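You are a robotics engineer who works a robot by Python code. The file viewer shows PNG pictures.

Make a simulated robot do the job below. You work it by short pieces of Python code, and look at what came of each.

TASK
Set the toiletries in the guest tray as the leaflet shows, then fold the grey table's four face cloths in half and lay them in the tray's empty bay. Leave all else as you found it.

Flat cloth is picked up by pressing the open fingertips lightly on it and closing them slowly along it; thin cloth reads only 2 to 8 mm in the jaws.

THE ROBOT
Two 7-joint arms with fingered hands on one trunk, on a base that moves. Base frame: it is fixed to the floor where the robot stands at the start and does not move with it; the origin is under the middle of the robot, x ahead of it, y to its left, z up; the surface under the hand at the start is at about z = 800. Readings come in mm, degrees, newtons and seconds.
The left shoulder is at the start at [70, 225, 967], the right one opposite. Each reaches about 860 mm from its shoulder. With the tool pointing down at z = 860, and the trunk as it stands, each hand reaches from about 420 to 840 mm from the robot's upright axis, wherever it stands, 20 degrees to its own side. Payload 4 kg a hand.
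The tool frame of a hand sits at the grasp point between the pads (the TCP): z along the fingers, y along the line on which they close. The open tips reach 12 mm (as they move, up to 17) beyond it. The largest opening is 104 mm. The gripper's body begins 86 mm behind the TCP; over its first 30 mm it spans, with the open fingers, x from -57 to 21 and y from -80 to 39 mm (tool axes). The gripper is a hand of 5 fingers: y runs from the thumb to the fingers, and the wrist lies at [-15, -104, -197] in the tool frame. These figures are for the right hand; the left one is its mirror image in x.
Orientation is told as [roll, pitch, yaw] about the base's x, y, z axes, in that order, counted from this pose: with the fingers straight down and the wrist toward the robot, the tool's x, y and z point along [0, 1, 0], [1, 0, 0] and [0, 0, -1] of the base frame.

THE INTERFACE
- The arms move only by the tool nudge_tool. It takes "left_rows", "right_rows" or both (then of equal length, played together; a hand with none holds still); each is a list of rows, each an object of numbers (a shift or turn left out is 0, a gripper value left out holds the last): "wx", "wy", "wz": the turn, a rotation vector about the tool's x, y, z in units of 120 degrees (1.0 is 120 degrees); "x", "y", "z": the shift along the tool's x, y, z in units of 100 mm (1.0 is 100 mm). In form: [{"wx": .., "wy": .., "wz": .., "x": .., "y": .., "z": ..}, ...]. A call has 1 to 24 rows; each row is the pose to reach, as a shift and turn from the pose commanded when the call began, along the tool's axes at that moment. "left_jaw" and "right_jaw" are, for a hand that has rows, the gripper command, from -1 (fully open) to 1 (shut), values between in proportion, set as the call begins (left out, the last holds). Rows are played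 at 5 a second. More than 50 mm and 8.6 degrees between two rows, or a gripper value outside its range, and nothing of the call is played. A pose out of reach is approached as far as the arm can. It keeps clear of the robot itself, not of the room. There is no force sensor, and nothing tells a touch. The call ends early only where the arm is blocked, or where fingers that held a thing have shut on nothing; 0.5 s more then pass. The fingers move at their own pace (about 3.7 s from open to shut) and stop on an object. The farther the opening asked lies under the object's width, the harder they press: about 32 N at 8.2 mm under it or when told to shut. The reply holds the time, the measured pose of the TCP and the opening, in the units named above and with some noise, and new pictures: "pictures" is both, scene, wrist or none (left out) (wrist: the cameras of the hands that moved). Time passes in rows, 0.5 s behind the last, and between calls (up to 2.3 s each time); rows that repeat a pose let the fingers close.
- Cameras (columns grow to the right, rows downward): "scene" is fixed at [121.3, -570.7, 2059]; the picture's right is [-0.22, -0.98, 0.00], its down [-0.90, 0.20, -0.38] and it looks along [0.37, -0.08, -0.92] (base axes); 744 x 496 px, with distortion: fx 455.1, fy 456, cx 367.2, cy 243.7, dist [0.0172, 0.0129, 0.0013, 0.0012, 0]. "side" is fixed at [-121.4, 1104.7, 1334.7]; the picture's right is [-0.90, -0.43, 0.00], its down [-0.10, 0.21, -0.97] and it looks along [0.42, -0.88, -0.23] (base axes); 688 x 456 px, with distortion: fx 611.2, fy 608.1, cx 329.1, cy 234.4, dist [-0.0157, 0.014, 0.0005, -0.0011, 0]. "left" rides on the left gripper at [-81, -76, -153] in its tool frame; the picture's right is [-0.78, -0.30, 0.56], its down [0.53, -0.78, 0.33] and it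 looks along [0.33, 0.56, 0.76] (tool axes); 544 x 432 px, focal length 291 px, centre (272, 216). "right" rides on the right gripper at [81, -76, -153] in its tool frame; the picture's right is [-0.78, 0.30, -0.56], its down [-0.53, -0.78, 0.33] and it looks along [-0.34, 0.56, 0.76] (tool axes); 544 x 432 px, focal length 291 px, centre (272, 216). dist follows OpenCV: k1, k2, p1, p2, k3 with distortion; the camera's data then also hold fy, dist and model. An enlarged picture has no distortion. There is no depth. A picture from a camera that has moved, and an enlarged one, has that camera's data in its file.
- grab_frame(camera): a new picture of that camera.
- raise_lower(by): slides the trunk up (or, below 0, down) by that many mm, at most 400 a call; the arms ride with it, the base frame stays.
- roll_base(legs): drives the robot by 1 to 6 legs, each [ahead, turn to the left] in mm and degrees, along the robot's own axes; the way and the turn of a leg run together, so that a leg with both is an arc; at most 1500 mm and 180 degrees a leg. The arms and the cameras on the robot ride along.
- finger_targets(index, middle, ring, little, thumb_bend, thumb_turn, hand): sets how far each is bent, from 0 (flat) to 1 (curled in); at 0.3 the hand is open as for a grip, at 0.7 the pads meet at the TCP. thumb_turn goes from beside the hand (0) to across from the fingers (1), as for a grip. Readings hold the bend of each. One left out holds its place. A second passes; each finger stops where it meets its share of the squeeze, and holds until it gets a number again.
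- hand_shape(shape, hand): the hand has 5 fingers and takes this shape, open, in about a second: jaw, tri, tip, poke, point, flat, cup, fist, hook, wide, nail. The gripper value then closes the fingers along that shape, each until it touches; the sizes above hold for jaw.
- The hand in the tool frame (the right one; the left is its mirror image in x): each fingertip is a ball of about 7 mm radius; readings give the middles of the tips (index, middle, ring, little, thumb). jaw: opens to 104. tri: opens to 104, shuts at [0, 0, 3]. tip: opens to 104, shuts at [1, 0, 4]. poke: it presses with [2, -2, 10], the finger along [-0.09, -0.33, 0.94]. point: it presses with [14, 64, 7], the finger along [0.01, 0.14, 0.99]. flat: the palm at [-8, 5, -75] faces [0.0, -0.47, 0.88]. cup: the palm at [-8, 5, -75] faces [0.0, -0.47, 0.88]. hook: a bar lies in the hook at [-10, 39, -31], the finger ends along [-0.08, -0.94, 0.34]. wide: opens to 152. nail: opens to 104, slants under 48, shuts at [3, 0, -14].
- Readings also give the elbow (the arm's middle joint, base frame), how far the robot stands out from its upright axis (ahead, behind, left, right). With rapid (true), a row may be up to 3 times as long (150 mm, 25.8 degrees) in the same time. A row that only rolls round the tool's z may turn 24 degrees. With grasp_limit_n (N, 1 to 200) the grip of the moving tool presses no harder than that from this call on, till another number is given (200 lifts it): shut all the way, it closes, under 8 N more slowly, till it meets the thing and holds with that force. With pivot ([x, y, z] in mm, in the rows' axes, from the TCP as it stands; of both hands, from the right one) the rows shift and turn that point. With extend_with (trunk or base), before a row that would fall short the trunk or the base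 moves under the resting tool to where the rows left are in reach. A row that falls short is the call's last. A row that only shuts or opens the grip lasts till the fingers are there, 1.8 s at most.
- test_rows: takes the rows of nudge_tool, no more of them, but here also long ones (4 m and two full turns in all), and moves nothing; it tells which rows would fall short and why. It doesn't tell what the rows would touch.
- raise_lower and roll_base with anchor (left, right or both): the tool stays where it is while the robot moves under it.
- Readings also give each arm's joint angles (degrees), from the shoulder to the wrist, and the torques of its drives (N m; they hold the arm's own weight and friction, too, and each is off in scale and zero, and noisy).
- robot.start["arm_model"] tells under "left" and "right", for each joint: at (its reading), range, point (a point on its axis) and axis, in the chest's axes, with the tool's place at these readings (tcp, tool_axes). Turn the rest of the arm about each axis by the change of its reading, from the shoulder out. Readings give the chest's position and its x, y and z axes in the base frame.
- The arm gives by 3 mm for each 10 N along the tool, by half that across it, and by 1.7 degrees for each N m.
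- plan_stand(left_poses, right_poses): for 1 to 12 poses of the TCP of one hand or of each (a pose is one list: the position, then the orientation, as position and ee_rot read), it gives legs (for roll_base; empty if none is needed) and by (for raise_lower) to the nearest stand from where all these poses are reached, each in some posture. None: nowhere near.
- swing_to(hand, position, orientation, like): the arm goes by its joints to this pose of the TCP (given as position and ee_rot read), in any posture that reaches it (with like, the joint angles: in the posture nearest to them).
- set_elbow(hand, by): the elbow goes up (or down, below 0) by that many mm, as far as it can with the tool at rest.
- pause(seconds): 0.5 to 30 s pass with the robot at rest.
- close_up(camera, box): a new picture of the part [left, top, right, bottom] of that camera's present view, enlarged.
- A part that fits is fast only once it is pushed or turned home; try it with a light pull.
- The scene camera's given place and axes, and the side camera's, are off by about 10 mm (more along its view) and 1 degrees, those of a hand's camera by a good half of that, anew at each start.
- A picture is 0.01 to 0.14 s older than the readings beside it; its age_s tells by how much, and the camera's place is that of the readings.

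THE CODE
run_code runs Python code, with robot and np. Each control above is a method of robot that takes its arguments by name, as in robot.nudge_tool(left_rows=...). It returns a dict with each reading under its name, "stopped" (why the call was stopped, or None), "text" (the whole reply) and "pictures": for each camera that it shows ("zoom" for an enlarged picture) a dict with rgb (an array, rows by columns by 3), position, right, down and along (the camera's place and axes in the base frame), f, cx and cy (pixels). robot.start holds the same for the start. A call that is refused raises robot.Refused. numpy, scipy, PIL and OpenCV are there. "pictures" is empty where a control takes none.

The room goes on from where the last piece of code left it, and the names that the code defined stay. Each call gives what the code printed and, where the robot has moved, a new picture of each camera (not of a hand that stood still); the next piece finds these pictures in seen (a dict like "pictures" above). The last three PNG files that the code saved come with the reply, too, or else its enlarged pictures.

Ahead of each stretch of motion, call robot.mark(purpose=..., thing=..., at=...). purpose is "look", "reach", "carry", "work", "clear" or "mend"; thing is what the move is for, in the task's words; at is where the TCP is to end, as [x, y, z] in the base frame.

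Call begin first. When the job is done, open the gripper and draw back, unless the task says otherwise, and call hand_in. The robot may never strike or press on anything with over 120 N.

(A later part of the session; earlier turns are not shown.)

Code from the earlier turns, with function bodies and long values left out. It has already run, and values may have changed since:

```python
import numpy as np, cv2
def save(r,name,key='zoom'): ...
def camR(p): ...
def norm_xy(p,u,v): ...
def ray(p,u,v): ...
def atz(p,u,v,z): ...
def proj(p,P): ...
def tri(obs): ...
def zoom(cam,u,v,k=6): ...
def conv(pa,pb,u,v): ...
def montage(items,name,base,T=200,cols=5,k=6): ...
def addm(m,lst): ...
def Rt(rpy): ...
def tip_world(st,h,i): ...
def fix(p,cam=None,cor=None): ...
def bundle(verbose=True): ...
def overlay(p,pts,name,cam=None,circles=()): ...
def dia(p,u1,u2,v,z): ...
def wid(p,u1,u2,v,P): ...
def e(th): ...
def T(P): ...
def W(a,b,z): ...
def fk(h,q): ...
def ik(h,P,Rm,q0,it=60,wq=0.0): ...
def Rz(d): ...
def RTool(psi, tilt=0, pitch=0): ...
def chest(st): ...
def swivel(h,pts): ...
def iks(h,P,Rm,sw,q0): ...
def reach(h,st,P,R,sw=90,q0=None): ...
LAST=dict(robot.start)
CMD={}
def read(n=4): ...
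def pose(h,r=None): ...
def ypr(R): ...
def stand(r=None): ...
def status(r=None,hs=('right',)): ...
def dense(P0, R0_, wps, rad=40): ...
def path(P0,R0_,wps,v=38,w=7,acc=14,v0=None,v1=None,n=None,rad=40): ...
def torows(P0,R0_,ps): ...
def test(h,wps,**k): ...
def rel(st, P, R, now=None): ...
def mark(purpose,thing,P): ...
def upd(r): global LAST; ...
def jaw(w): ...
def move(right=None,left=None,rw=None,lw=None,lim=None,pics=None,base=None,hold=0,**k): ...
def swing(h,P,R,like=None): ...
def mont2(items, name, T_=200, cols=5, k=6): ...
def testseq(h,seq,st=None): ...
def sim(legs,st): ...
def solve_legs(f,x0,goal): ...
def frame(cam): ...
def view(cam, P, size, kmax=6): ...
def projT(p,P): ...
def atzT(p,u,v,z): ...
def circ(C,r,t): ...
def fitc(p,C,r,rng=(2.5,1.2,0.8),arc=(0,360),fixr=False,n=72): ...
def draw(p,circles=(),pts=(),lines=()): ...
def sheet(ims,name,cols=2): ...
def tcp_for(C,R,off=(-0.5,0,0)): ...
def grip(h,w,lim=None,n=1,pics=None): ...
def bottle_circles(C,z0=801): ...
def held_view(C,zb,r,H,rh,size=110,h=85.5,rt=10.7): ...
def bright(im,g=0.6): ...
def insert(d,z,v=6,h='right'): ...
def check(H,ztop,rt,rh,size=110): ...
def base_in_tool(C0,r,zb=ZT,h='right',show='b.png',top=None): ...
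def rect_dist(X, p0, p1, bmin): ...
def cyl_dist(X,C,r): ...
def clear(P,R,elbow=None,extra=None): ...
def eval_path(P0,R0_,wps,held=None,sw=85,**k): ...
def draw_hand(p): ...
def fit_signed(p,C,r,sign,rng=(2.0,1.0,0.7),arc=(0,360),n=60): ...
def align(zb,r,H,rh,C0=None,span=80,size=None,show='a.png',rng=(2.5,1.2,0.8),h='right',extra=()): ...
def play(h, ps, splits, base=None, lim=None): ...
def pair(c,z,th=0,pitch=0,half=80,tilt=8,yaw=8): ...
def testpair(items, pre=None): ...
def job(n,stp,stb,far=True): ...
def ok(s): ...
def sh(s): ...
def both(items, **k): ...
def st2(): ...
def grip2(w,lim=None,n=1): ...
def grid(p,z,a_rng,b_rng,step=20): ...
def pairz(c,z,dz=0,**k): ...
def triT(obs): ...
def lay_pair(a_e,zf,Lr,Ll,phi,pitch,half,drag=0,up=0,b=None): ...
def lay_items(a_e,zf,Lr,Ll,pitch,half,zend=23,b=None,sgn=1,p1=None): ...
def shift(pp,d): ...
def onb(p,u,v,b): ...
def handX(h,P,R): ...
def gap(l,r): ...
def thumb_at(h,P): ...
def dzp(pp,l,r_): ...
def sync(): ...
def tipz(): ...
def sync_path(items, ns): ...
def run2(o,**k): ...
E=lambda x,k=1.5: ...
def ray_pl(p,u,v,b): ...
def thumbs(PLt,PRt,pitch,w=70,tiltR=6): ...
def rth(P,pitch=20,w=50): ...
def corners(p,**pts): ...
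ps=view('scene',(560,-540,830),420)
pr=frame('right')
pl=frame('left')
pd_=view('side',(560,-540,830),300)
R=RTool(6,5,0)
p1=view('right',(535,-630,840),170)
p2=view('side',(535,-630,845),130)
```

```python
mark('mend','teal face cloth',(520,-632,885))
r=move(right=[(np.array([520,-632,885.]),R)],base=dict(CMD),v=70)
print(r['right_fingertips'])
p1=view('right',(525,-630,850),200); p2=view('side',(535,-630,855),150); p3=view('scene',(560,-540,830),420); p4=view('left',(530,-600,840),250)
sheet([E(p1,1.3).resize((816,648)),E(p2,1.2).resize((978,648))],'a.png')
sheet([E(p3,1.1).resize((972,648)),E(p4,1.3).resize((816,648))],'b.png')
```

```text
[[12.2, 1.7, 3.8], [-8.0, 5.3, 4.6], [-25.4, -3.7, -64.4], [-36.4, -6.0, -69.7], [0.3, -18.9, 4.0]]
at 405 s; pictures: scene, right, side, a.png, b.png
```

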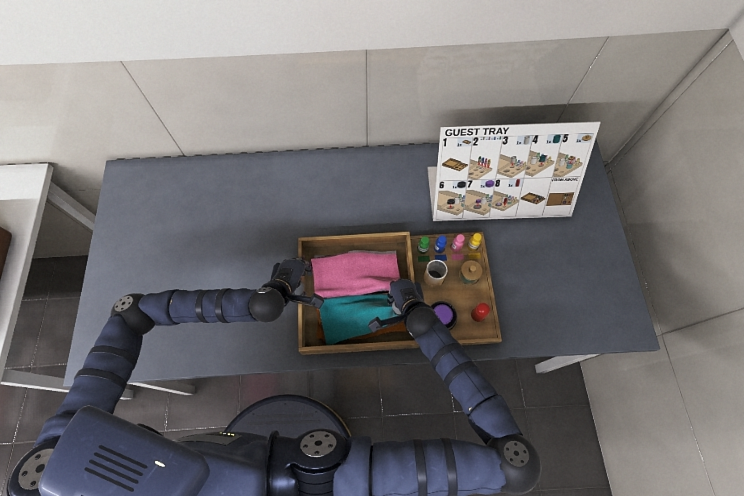

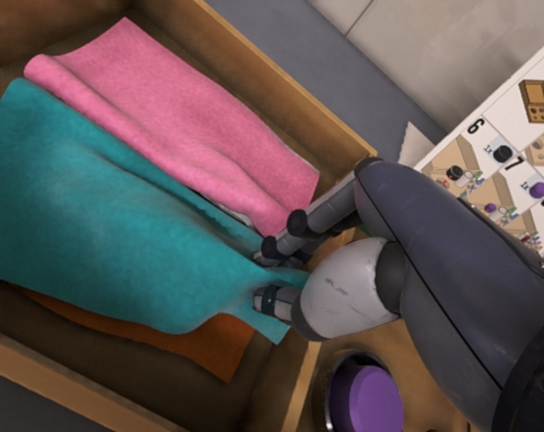

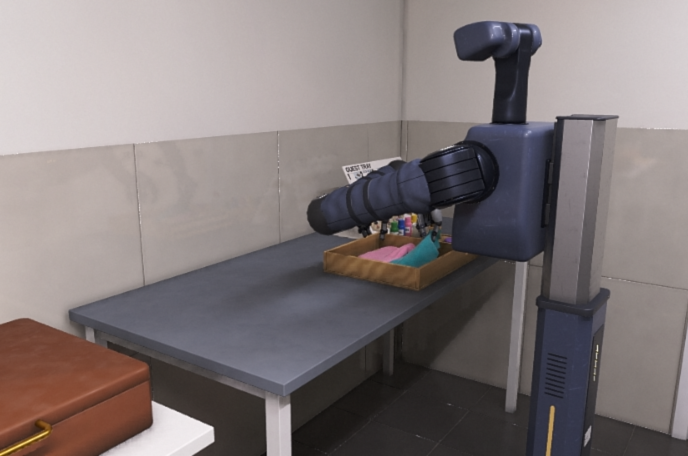

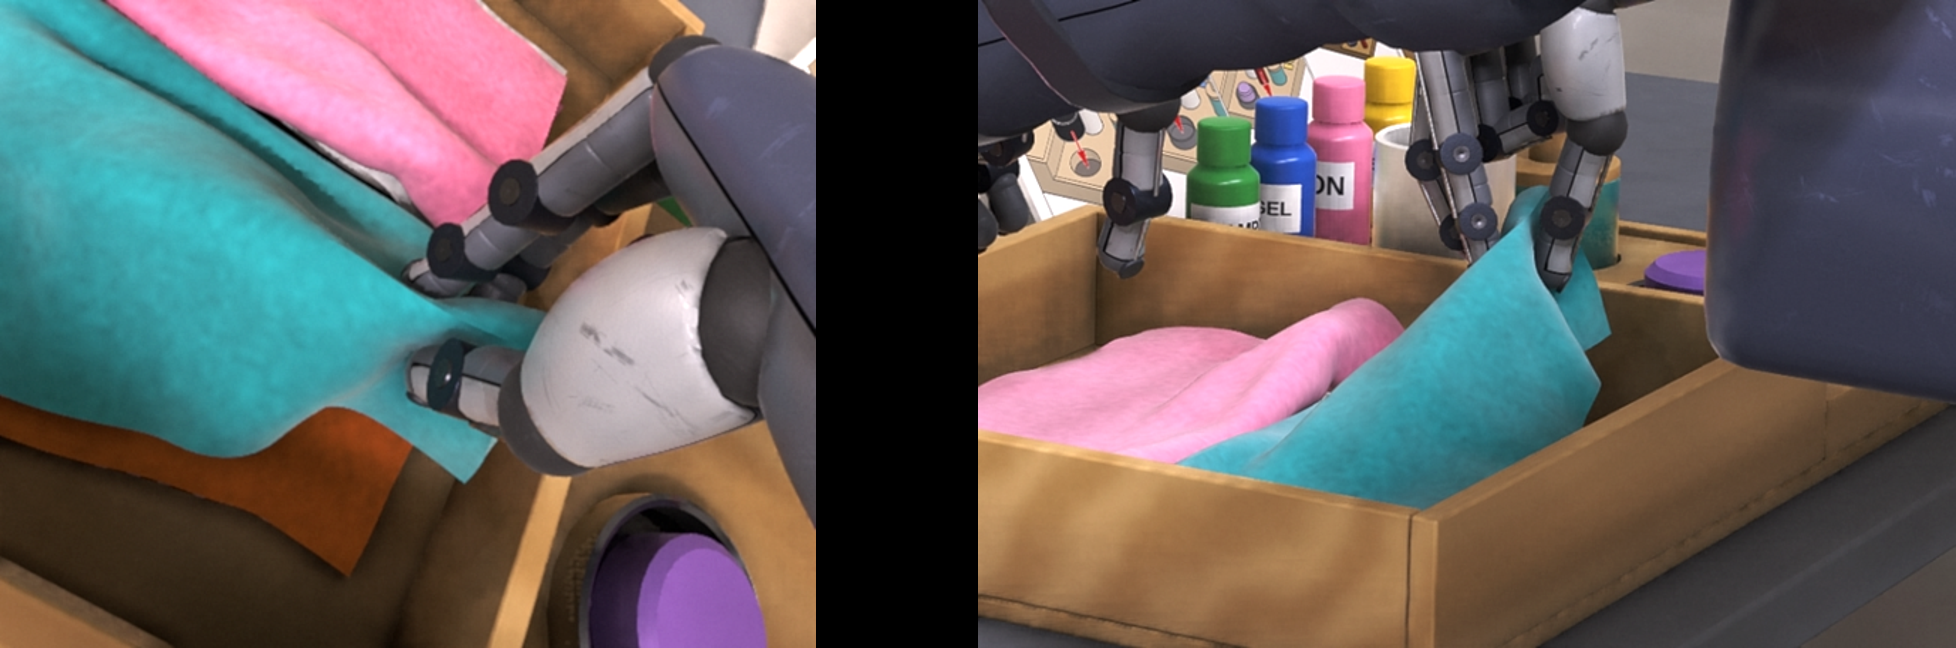

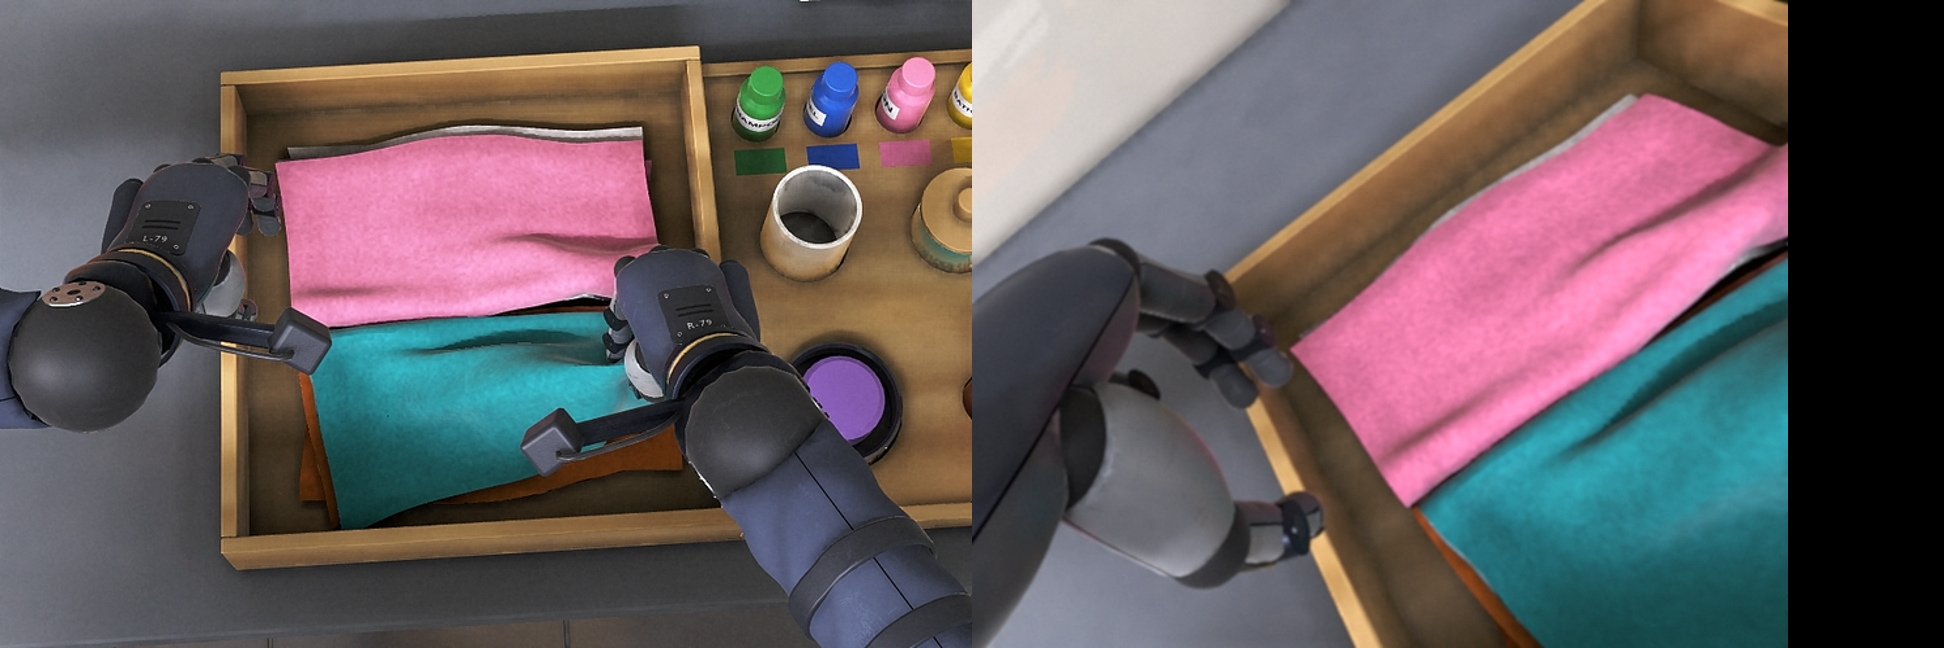

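```python
pr=frame('right'); pr=fix(pr) if 'fix' in globals() else pr
for uv in [(253,325),(222,313),(232,381),(185,335),(160,333)]:
    print(uv,np.round(atzT(pr,*uv,817),1))
pz=view('right',(495,-640,845),110)
E(pz,1.5).resize((1088,864)).save('a.png')
pz2=view('side',(510,-630,850),80)
E(pz2,1.4).resize((1032,684)).save('b.png')
pl=frame('left'); E(pl,1.3).resize((1088,864)).save('c.png')
```

```text
(253, 325) [ 507.9 -654.2  817. ]
(222, 313) [ 502.9 -627.3  817. ]
(232, 381) [ 466.8 -657.5  817. ]
(185, 335) [ 476.6 -611.3  817. ]
(160, 333) [ 469.7 -595.8  817. ]
at 405 s; pictures: a.png, b.png, c.png
```

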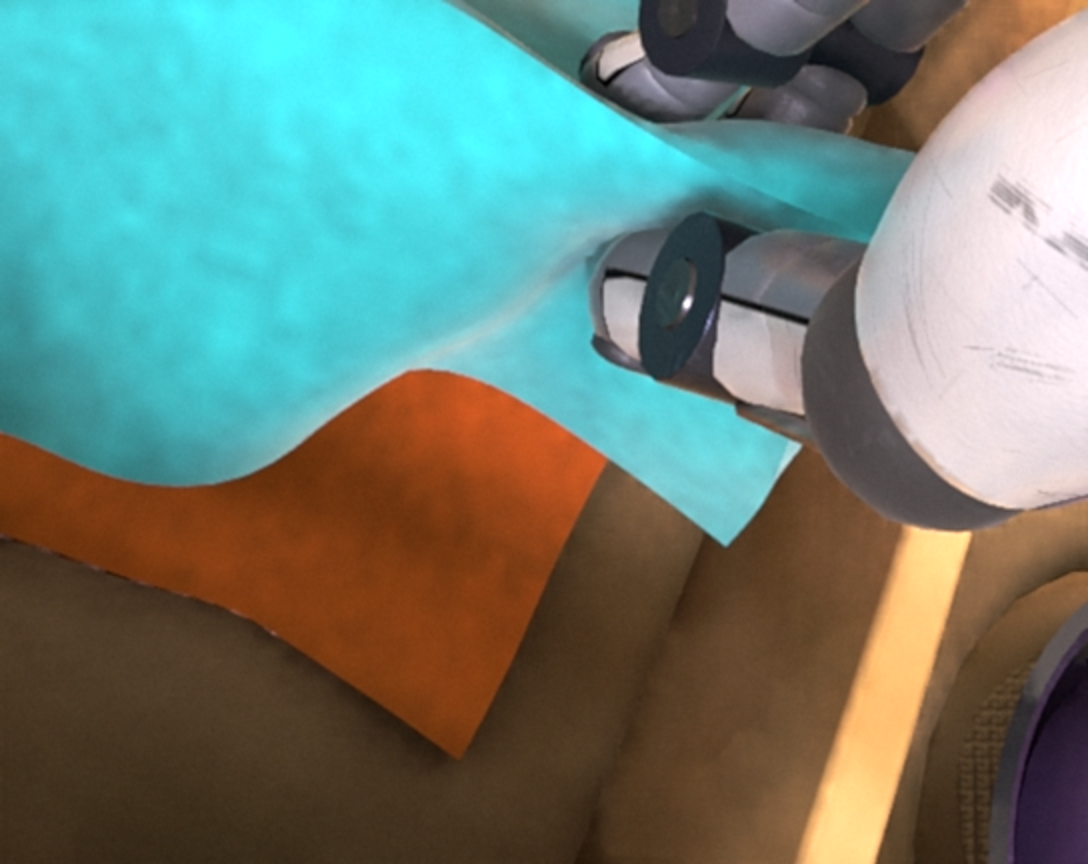

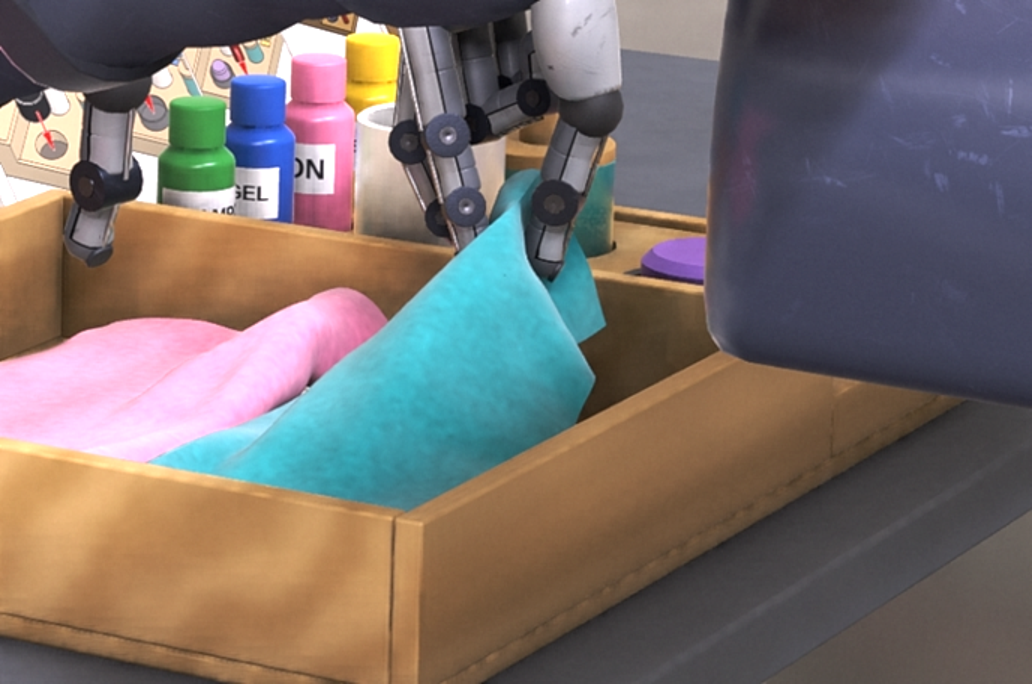

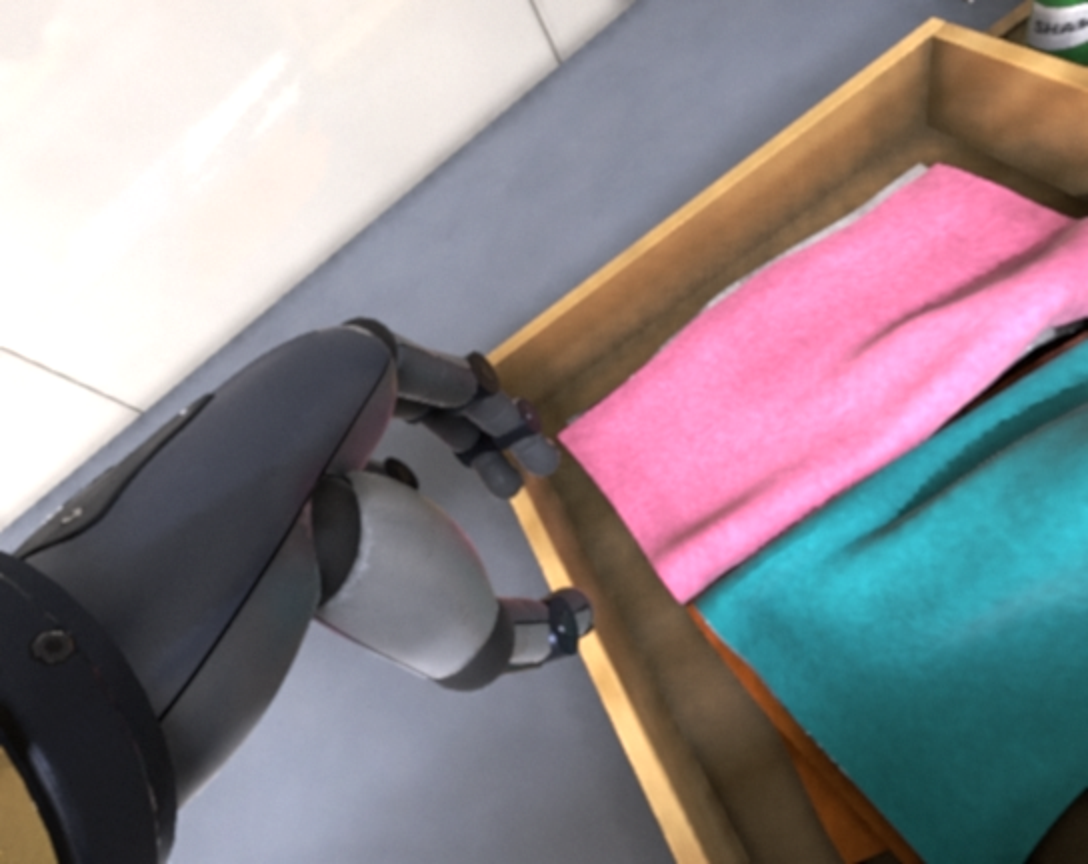

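```python
print('corner',triT([(pz,727/2,546/2),(pz2,606/1.5,325/1.5)]) if False else '')
```

```text
corner
at 405 s; pictures: none, as the robot has not moved
```

```python
print('corner',triT([(pz,727/2,546/2),(pz2,606/1.5,325/1.5)]))
print('bulge',triT([(pz,230/2,475/2),(pz2,594/1.5,378/1.5)]))
tipz()
p3=view('scene',(560,-540,830),420)
for uv in [(312/1.306,338/1.306),(343/1.306,527/1.306),(600/1.306,313/1.306),(450/1.306,318/1.306),(300/1.306,500/1.306),(683/1.306,470/1.306)]:
    print(np.round(atzT(p3,*uv,822),1))
for pit in (-10,-20,-30):
    print(pit,end=' '); testseq('right',[((522,-636,865),RTool(6,5,pit/2)),((500,-638,852),RTool(6,5,pit)),((500,-638,900),RTool(6,5,pit))])
```

```text
corner (array([ 493.5, -667.8,  849.1]), [0.3, 0.3])
bulge (array([ 470.8, -608.1,  846.6]), [1.0, 1.0])
left tip centres [[601.2, -411.7, 931.7], [603.6, -394.7, 928.7], [547.7, -397.4, 929.0]]
right tip centres [[521.1, -619.1, 882.9], [526.7, -638.6, 880.3], [501.8, -633.0, 881.6]]
[ 562.6 -426.9  822. ]
[ 439. -444.  822.]
[ 568.1 -615.6  822. ]
[ 570.6 -517.3  822. ]
[ 457.6 -417.3  822. ]
[ 462.  -660.4  822. ]
-10 every row is in reach
-20 every row is in reach
-30 every row is in reach
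at 405 s; pictures: scene, side, 1527_zoom.png
```

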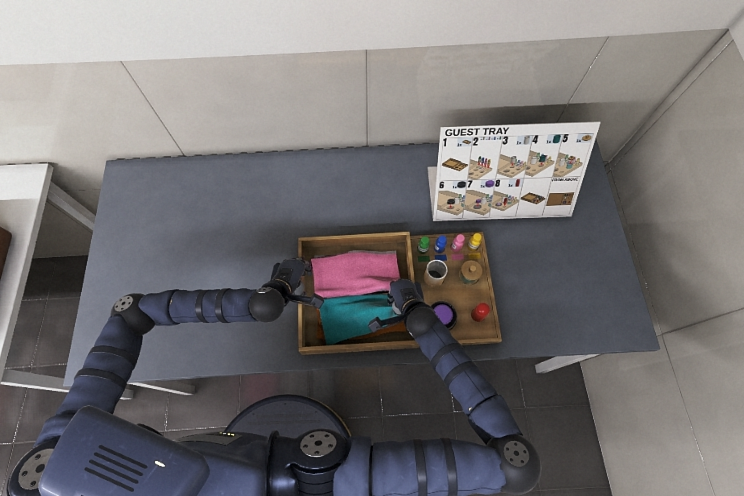

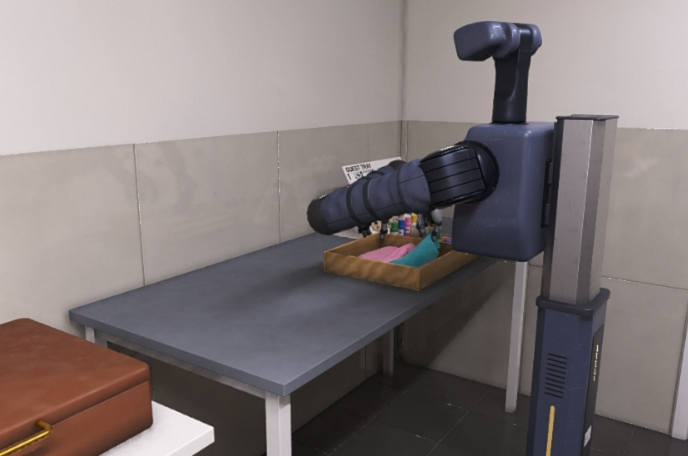

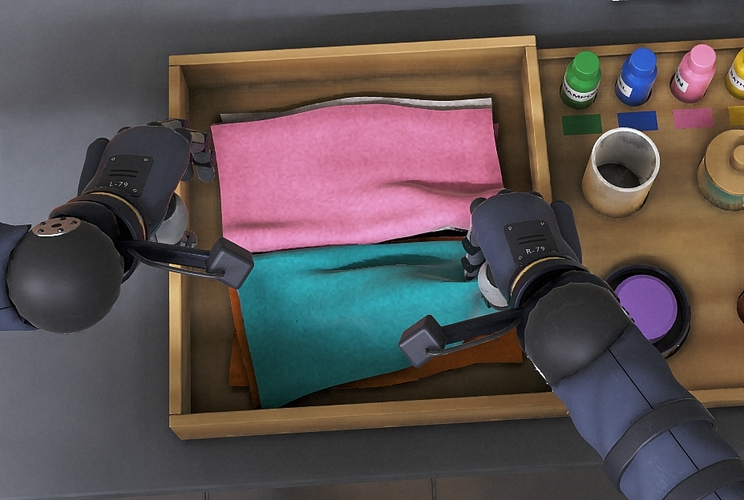

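```python
mark('mend','teal face cloth',(503,-635,850))
r=move(right=[(np.array([516,-633,866.]),RTool(6,5,-12)),(np.array([503,-635,850.]),RTool(6,5,-22))],base=dict(CMD),v=50)
tipz(); print(r['right_joints'] if 'right_joints' in r else [k for k in r.keys()])
p1=view('right',(510,-630,835),200); p2=view('side',(535,-630,845),130); p3=view('scene',(560,-540,830),420)
sheet([E(p1,1.3).resize((816,648)),E(p2,1.2).resize((978,648))],'a.png')
E(p3,1.1).resize((1116,750)).save('b.png')
```

```text
left tip centres [[601.2, -411.7, 931.7], [603.6, -394.7, 928.7], [547.7, -397.4, 929.0]]
right tip centres [[502.0, -622.9, 848.0], [505.7, -641.9, 843.7], [484.0, -636.4, 853.2]]
['stopped', 'text', 'clock', 'left_position', 'left_ee_rot', 'left_width', 'left_shape', 'left_bend', 'left_fingertips', 'left_joint angles', 'left_joint torques', 'left_elbow', 'right_position', 'right_ee_rot', 'right_width', 'right_shape', 'right_bend', 'right_fingertips', 'right_joint angles', 'right_joint torques', 'right_elbow', "right joints allow a turn about the tool's z of", 'trunk travel left (down, up)', 'robot x, y, heading', 'stands out', 'chest position', 'chest axes', 'pictures']
at 407 s; pictures: scene, right, side, a.png, b.png
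```

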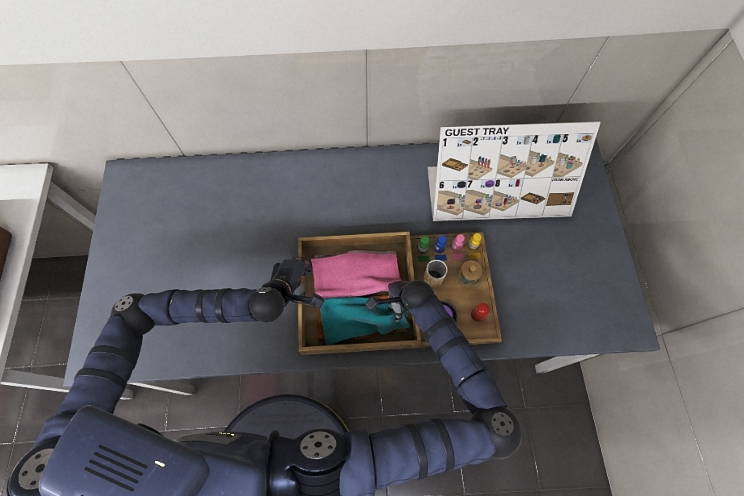

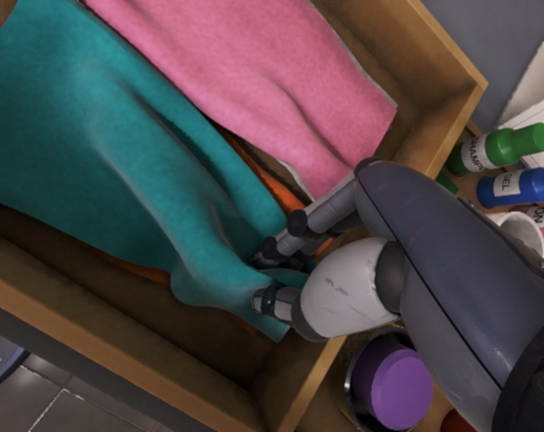

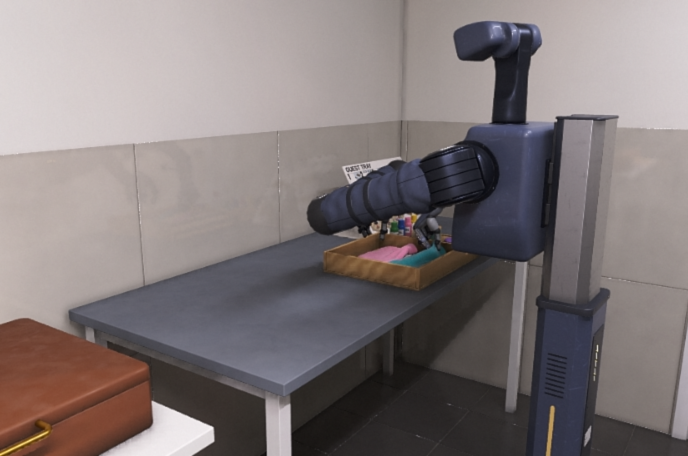

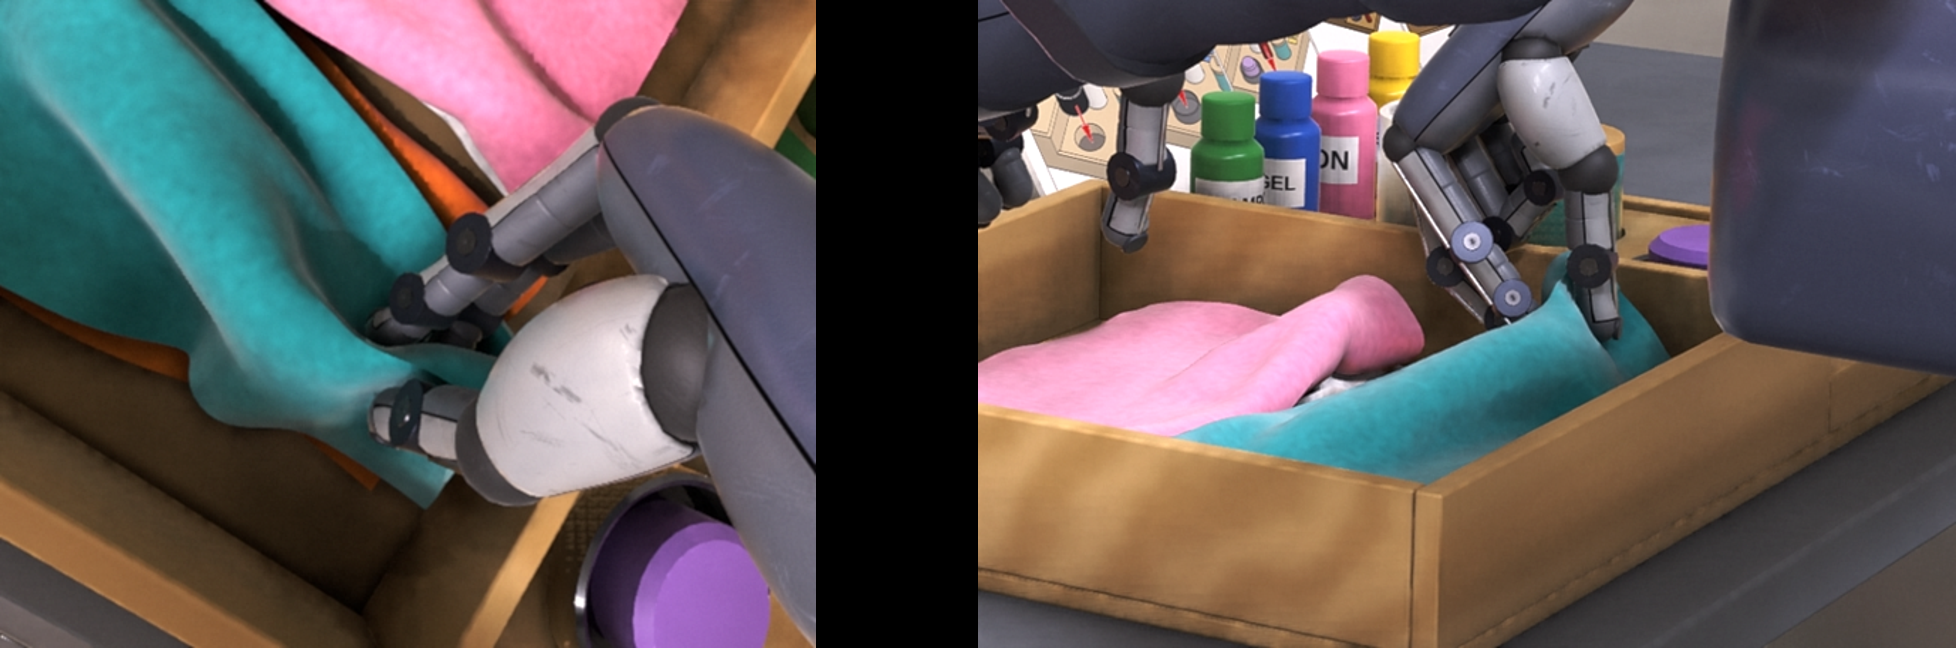

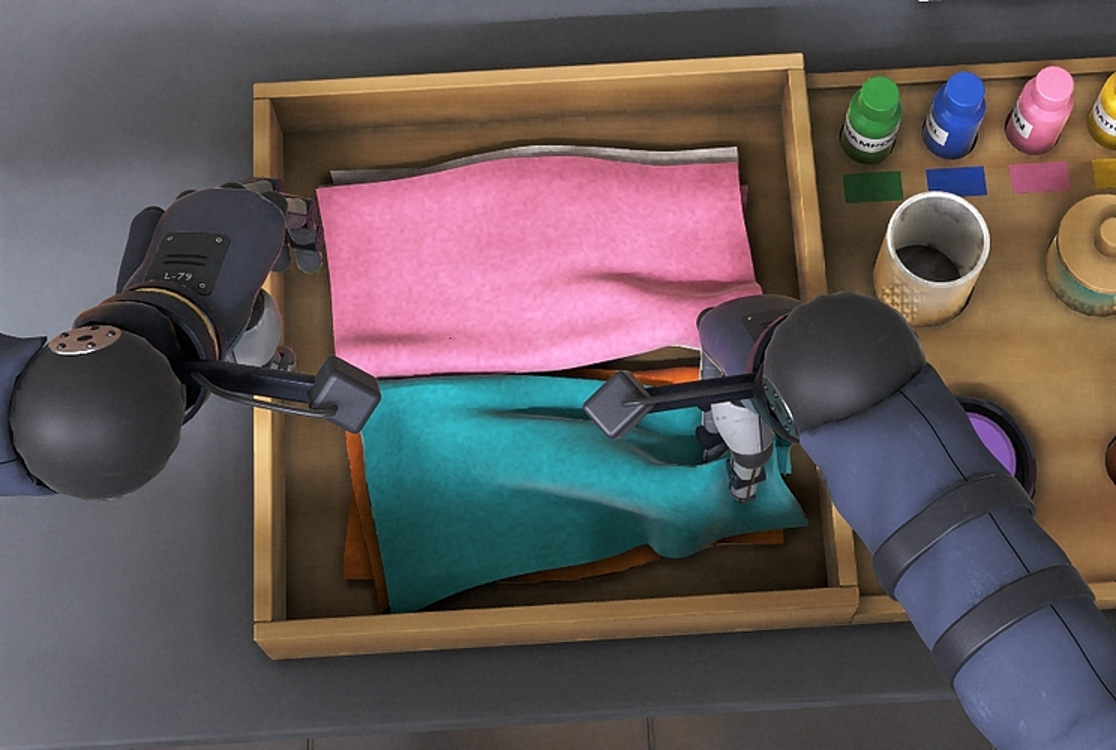

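```python
mark('clear','teal face cloth',(512,-635,905))
r=move(right=[(np.array([503,-635,855.]),RTool(6,5,-22))],rw=40,base=dict(CMD),n=4)
print(r['right_fingertips'])
r=move(right=[(np.array([512,-635,905.]),RTool(6,5,-22))],base=dict(CMD),v=90)
p1=view('right',(510,-610,825),220); p2=view('side',(535,-630,845),130); p3=view('scene',(560,-540,830),420)
sheet([E(p1,1.3).resize((816,648)),E(p2,1.2).resize((978,648))],'a.png')
E(p3,1.1).resize((1116,750)).save('b.png')
```

```text
[[8.9, 28.6, 3.7], [-8.6, 27.4, 2.8], [-24.9, -7.8, -56.8], [-36.8, -7.9, -62.1], [0.0, -28.9, 3.2]]
at 409 s; pictures: scene, right, side, a.png, b.png
```

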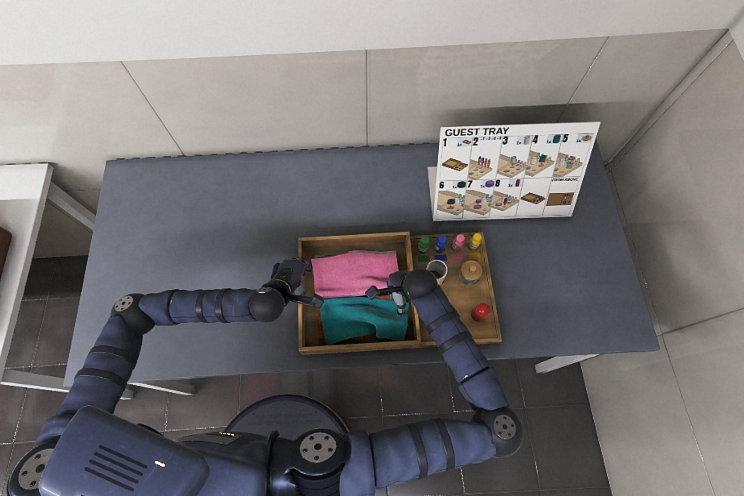

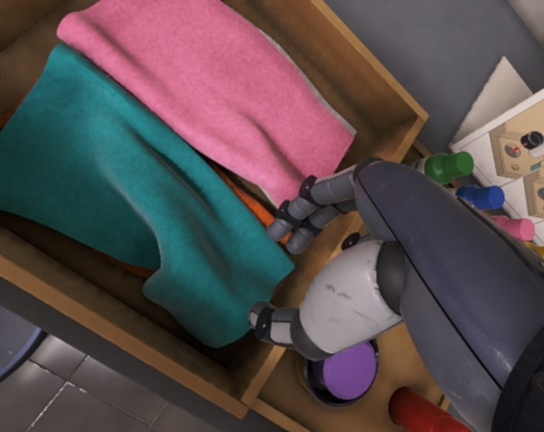

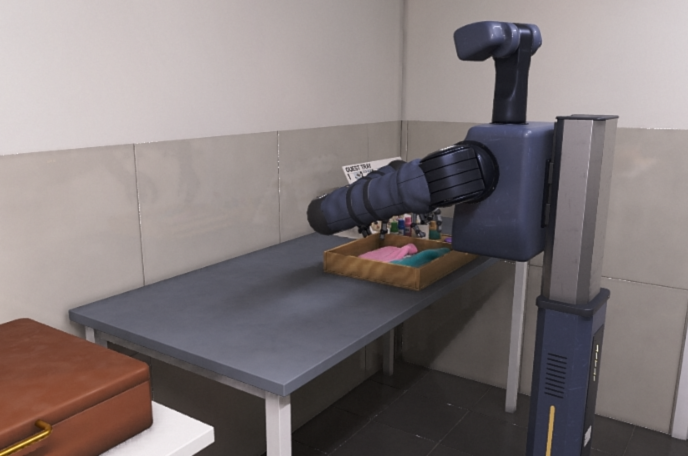

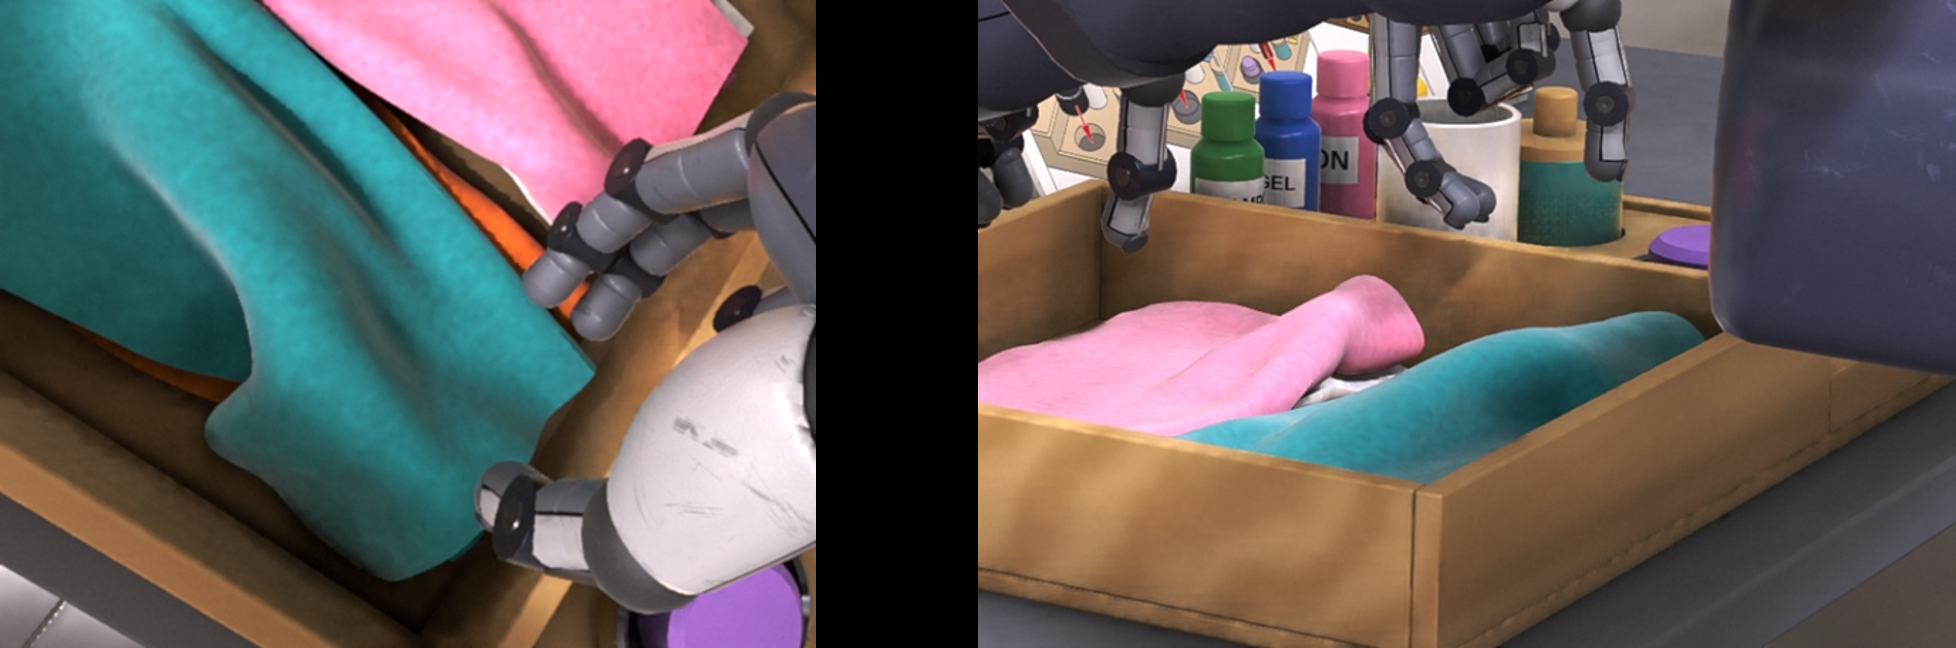

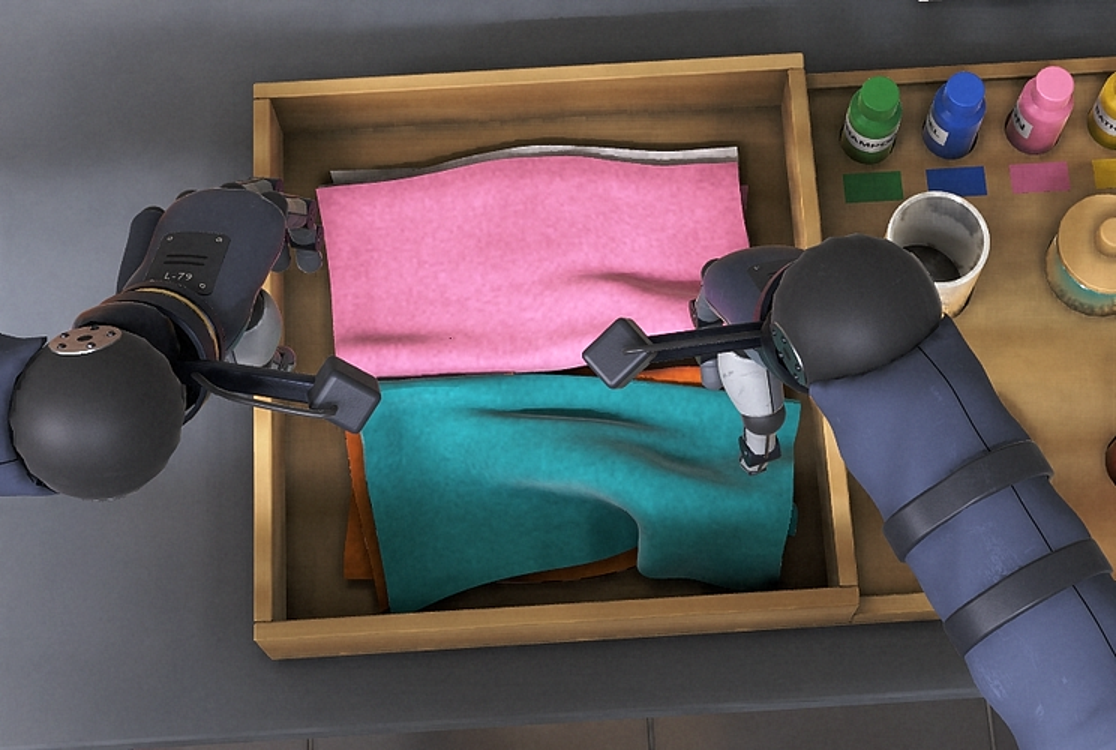

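```python
pa=view('right',(470,-630,825),130); pb=view('scene',(490,-610,825),170); pc=view('side',(490,-600,835),100)
E(pa,1.7).resize((1088,864)).save('a.png'); E(pb,1.5).resize((1116,750)).save('b.png'); E(pc,1.4).resize((1032,684)).save('c.png')
```

```text
at 409 s; pictures: a.png, b.png, c.png
```

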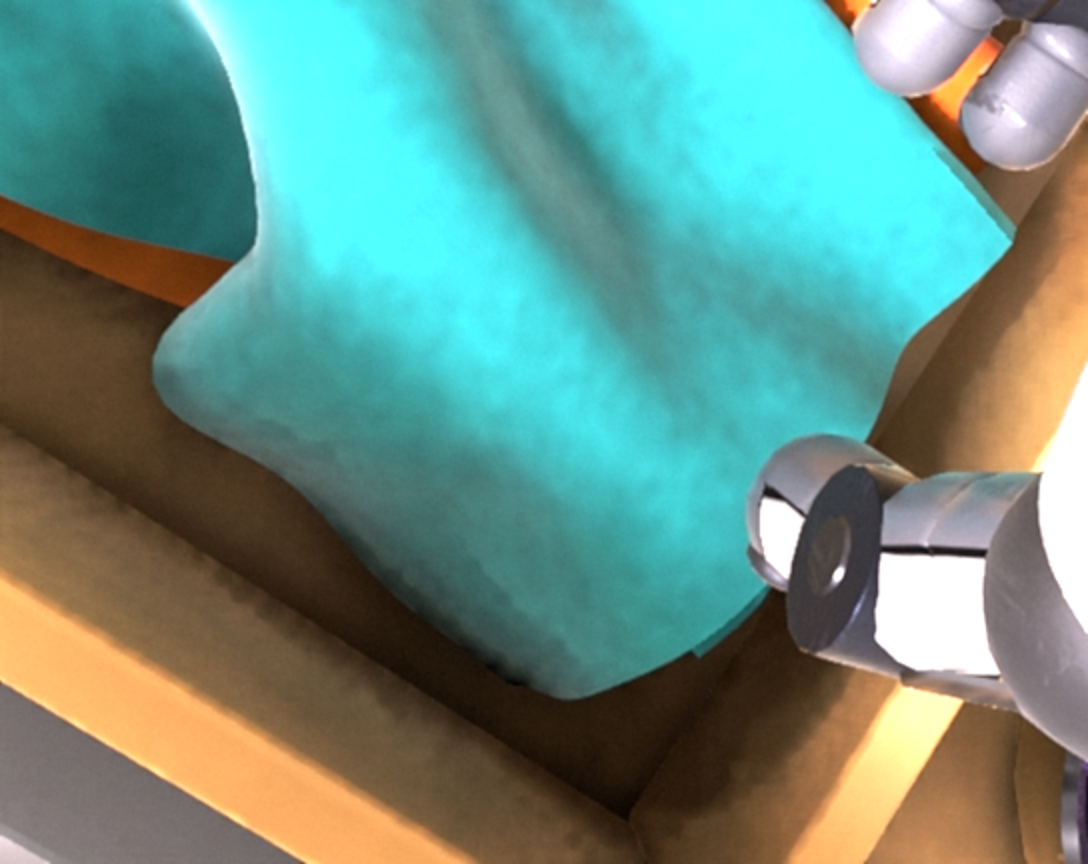

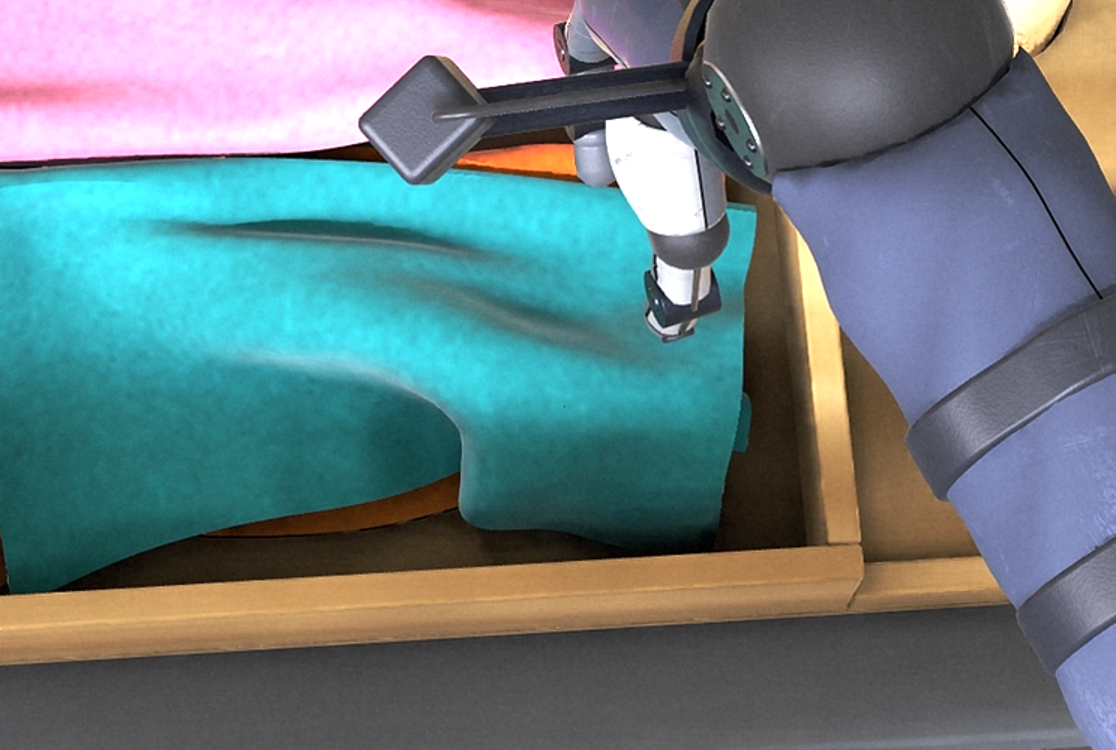

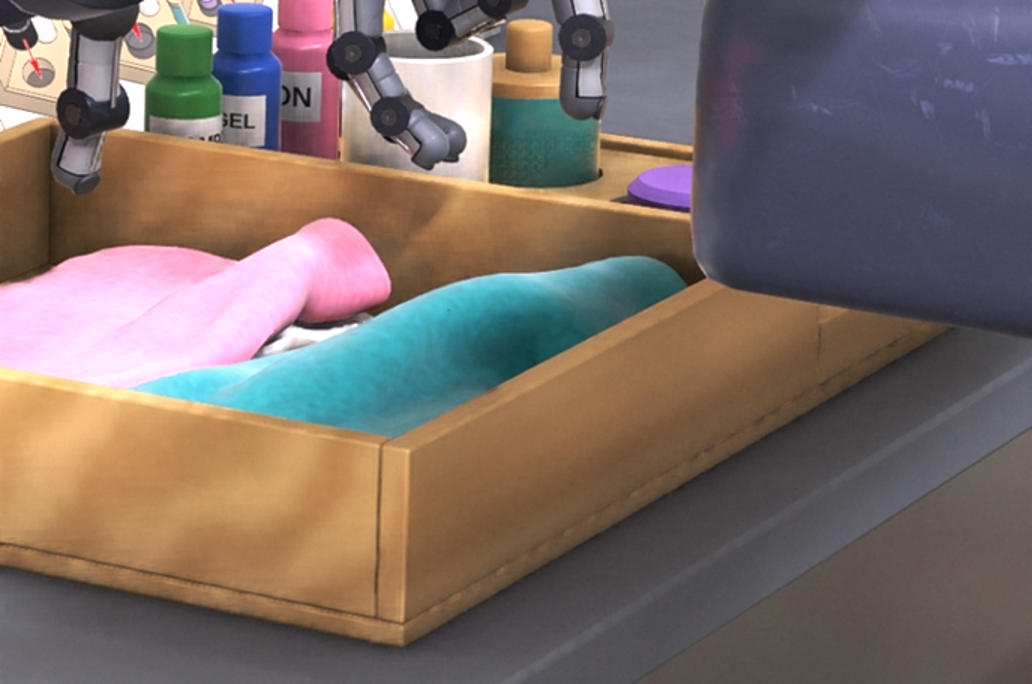

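```python
print('bot corner',triT([(pa,697/2,656/2),(pb,746/1.5,452/1.5)]))
print('top corner?',triT([(pa,575/2,698/2),(pb,715/1.5,535/1.5)]), atzT(pa,575/2,698/2,812), atzT(pa,520/2,684/2,812))
print('fold tip',triT([(pa,1014/2,242/2),(pb,757/1.5,208/1.5)]))
print('ruck',triT([(pa,158/2,385/2),(pb,465/1.5,520/1.5)]))
print('ruck top',triT([(pa,250/2,170/2),(pb,452/1.5,415/1.5),(pc,490/1.5,280/1.5)]))
print('crest right',onb(pc,640/1.5,257/1.5,-665) )
print('ruck crest',[onb(pc,u/1.5,v/1.5,b) for u,v,b in [(490,275,-590),(400,305,-550)]])
print('pink loop',[onb(pc,u/1.5,v/1.5,b) for u,v,b in [(335,218,-656),(390,290,-656),(370,312,-656)]])
```

```text
bot corner (array([ 458.9, -663.5,  844.5]), [0.8, 0.8])
top corner? (array([ 440.2, -656.2,  825.2]), [2.1, 2.1]) [ 438.6 -662.6  812. ] [ 436.  -653.8  812. ]
fold tip (array([ 537.1, -675.9,  827.5]), [1.0, 1.0])
ruck (array([ 446.8, -580.3,  831.2]), [0.7, 0.7])
ruck top (array([ 479.1, -573.1,  860.6]), [1.1, 7.8, 7.8])
crest right [ 473.7 -665.   851.3]
ruck crest [array([ 495.8, -590. ,  857.9]), array([ 509.9, -550. ,  853.9])]
pink loop [array([ 590.1, -656. ,  850.6]), array([ 566.9, -656. ,  827. ]), array([ 574.7, -656. ,  817.4])]
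at 409 s; pictures: none, as the robot has not moved
```

```python
pe=view('scene',(490,-450,820),170); pf=view('left',(480,-440,820),170); pg=view('right',(480,-440,820),170)
E(pe,1.6).resize((1116,750)).save('a.png'); sheet([E(pf,1.7).resize((816,648)),E(pg,1.9).resize((816,648))],'b.png')
print(LAST['left_joint angles'],LAST['right_joint angles'],stand())
```

```text
[69.1, -0.4, -79.7, 97.4, 31.6, -92.2, 85.3] [46.8, 81.1, -52.0, 109.5, 82.5, -71.8, 19.1] [  96.4 -228.3   -2.1 1178. ]
at 409 s; pictures: a.png, b.png
```

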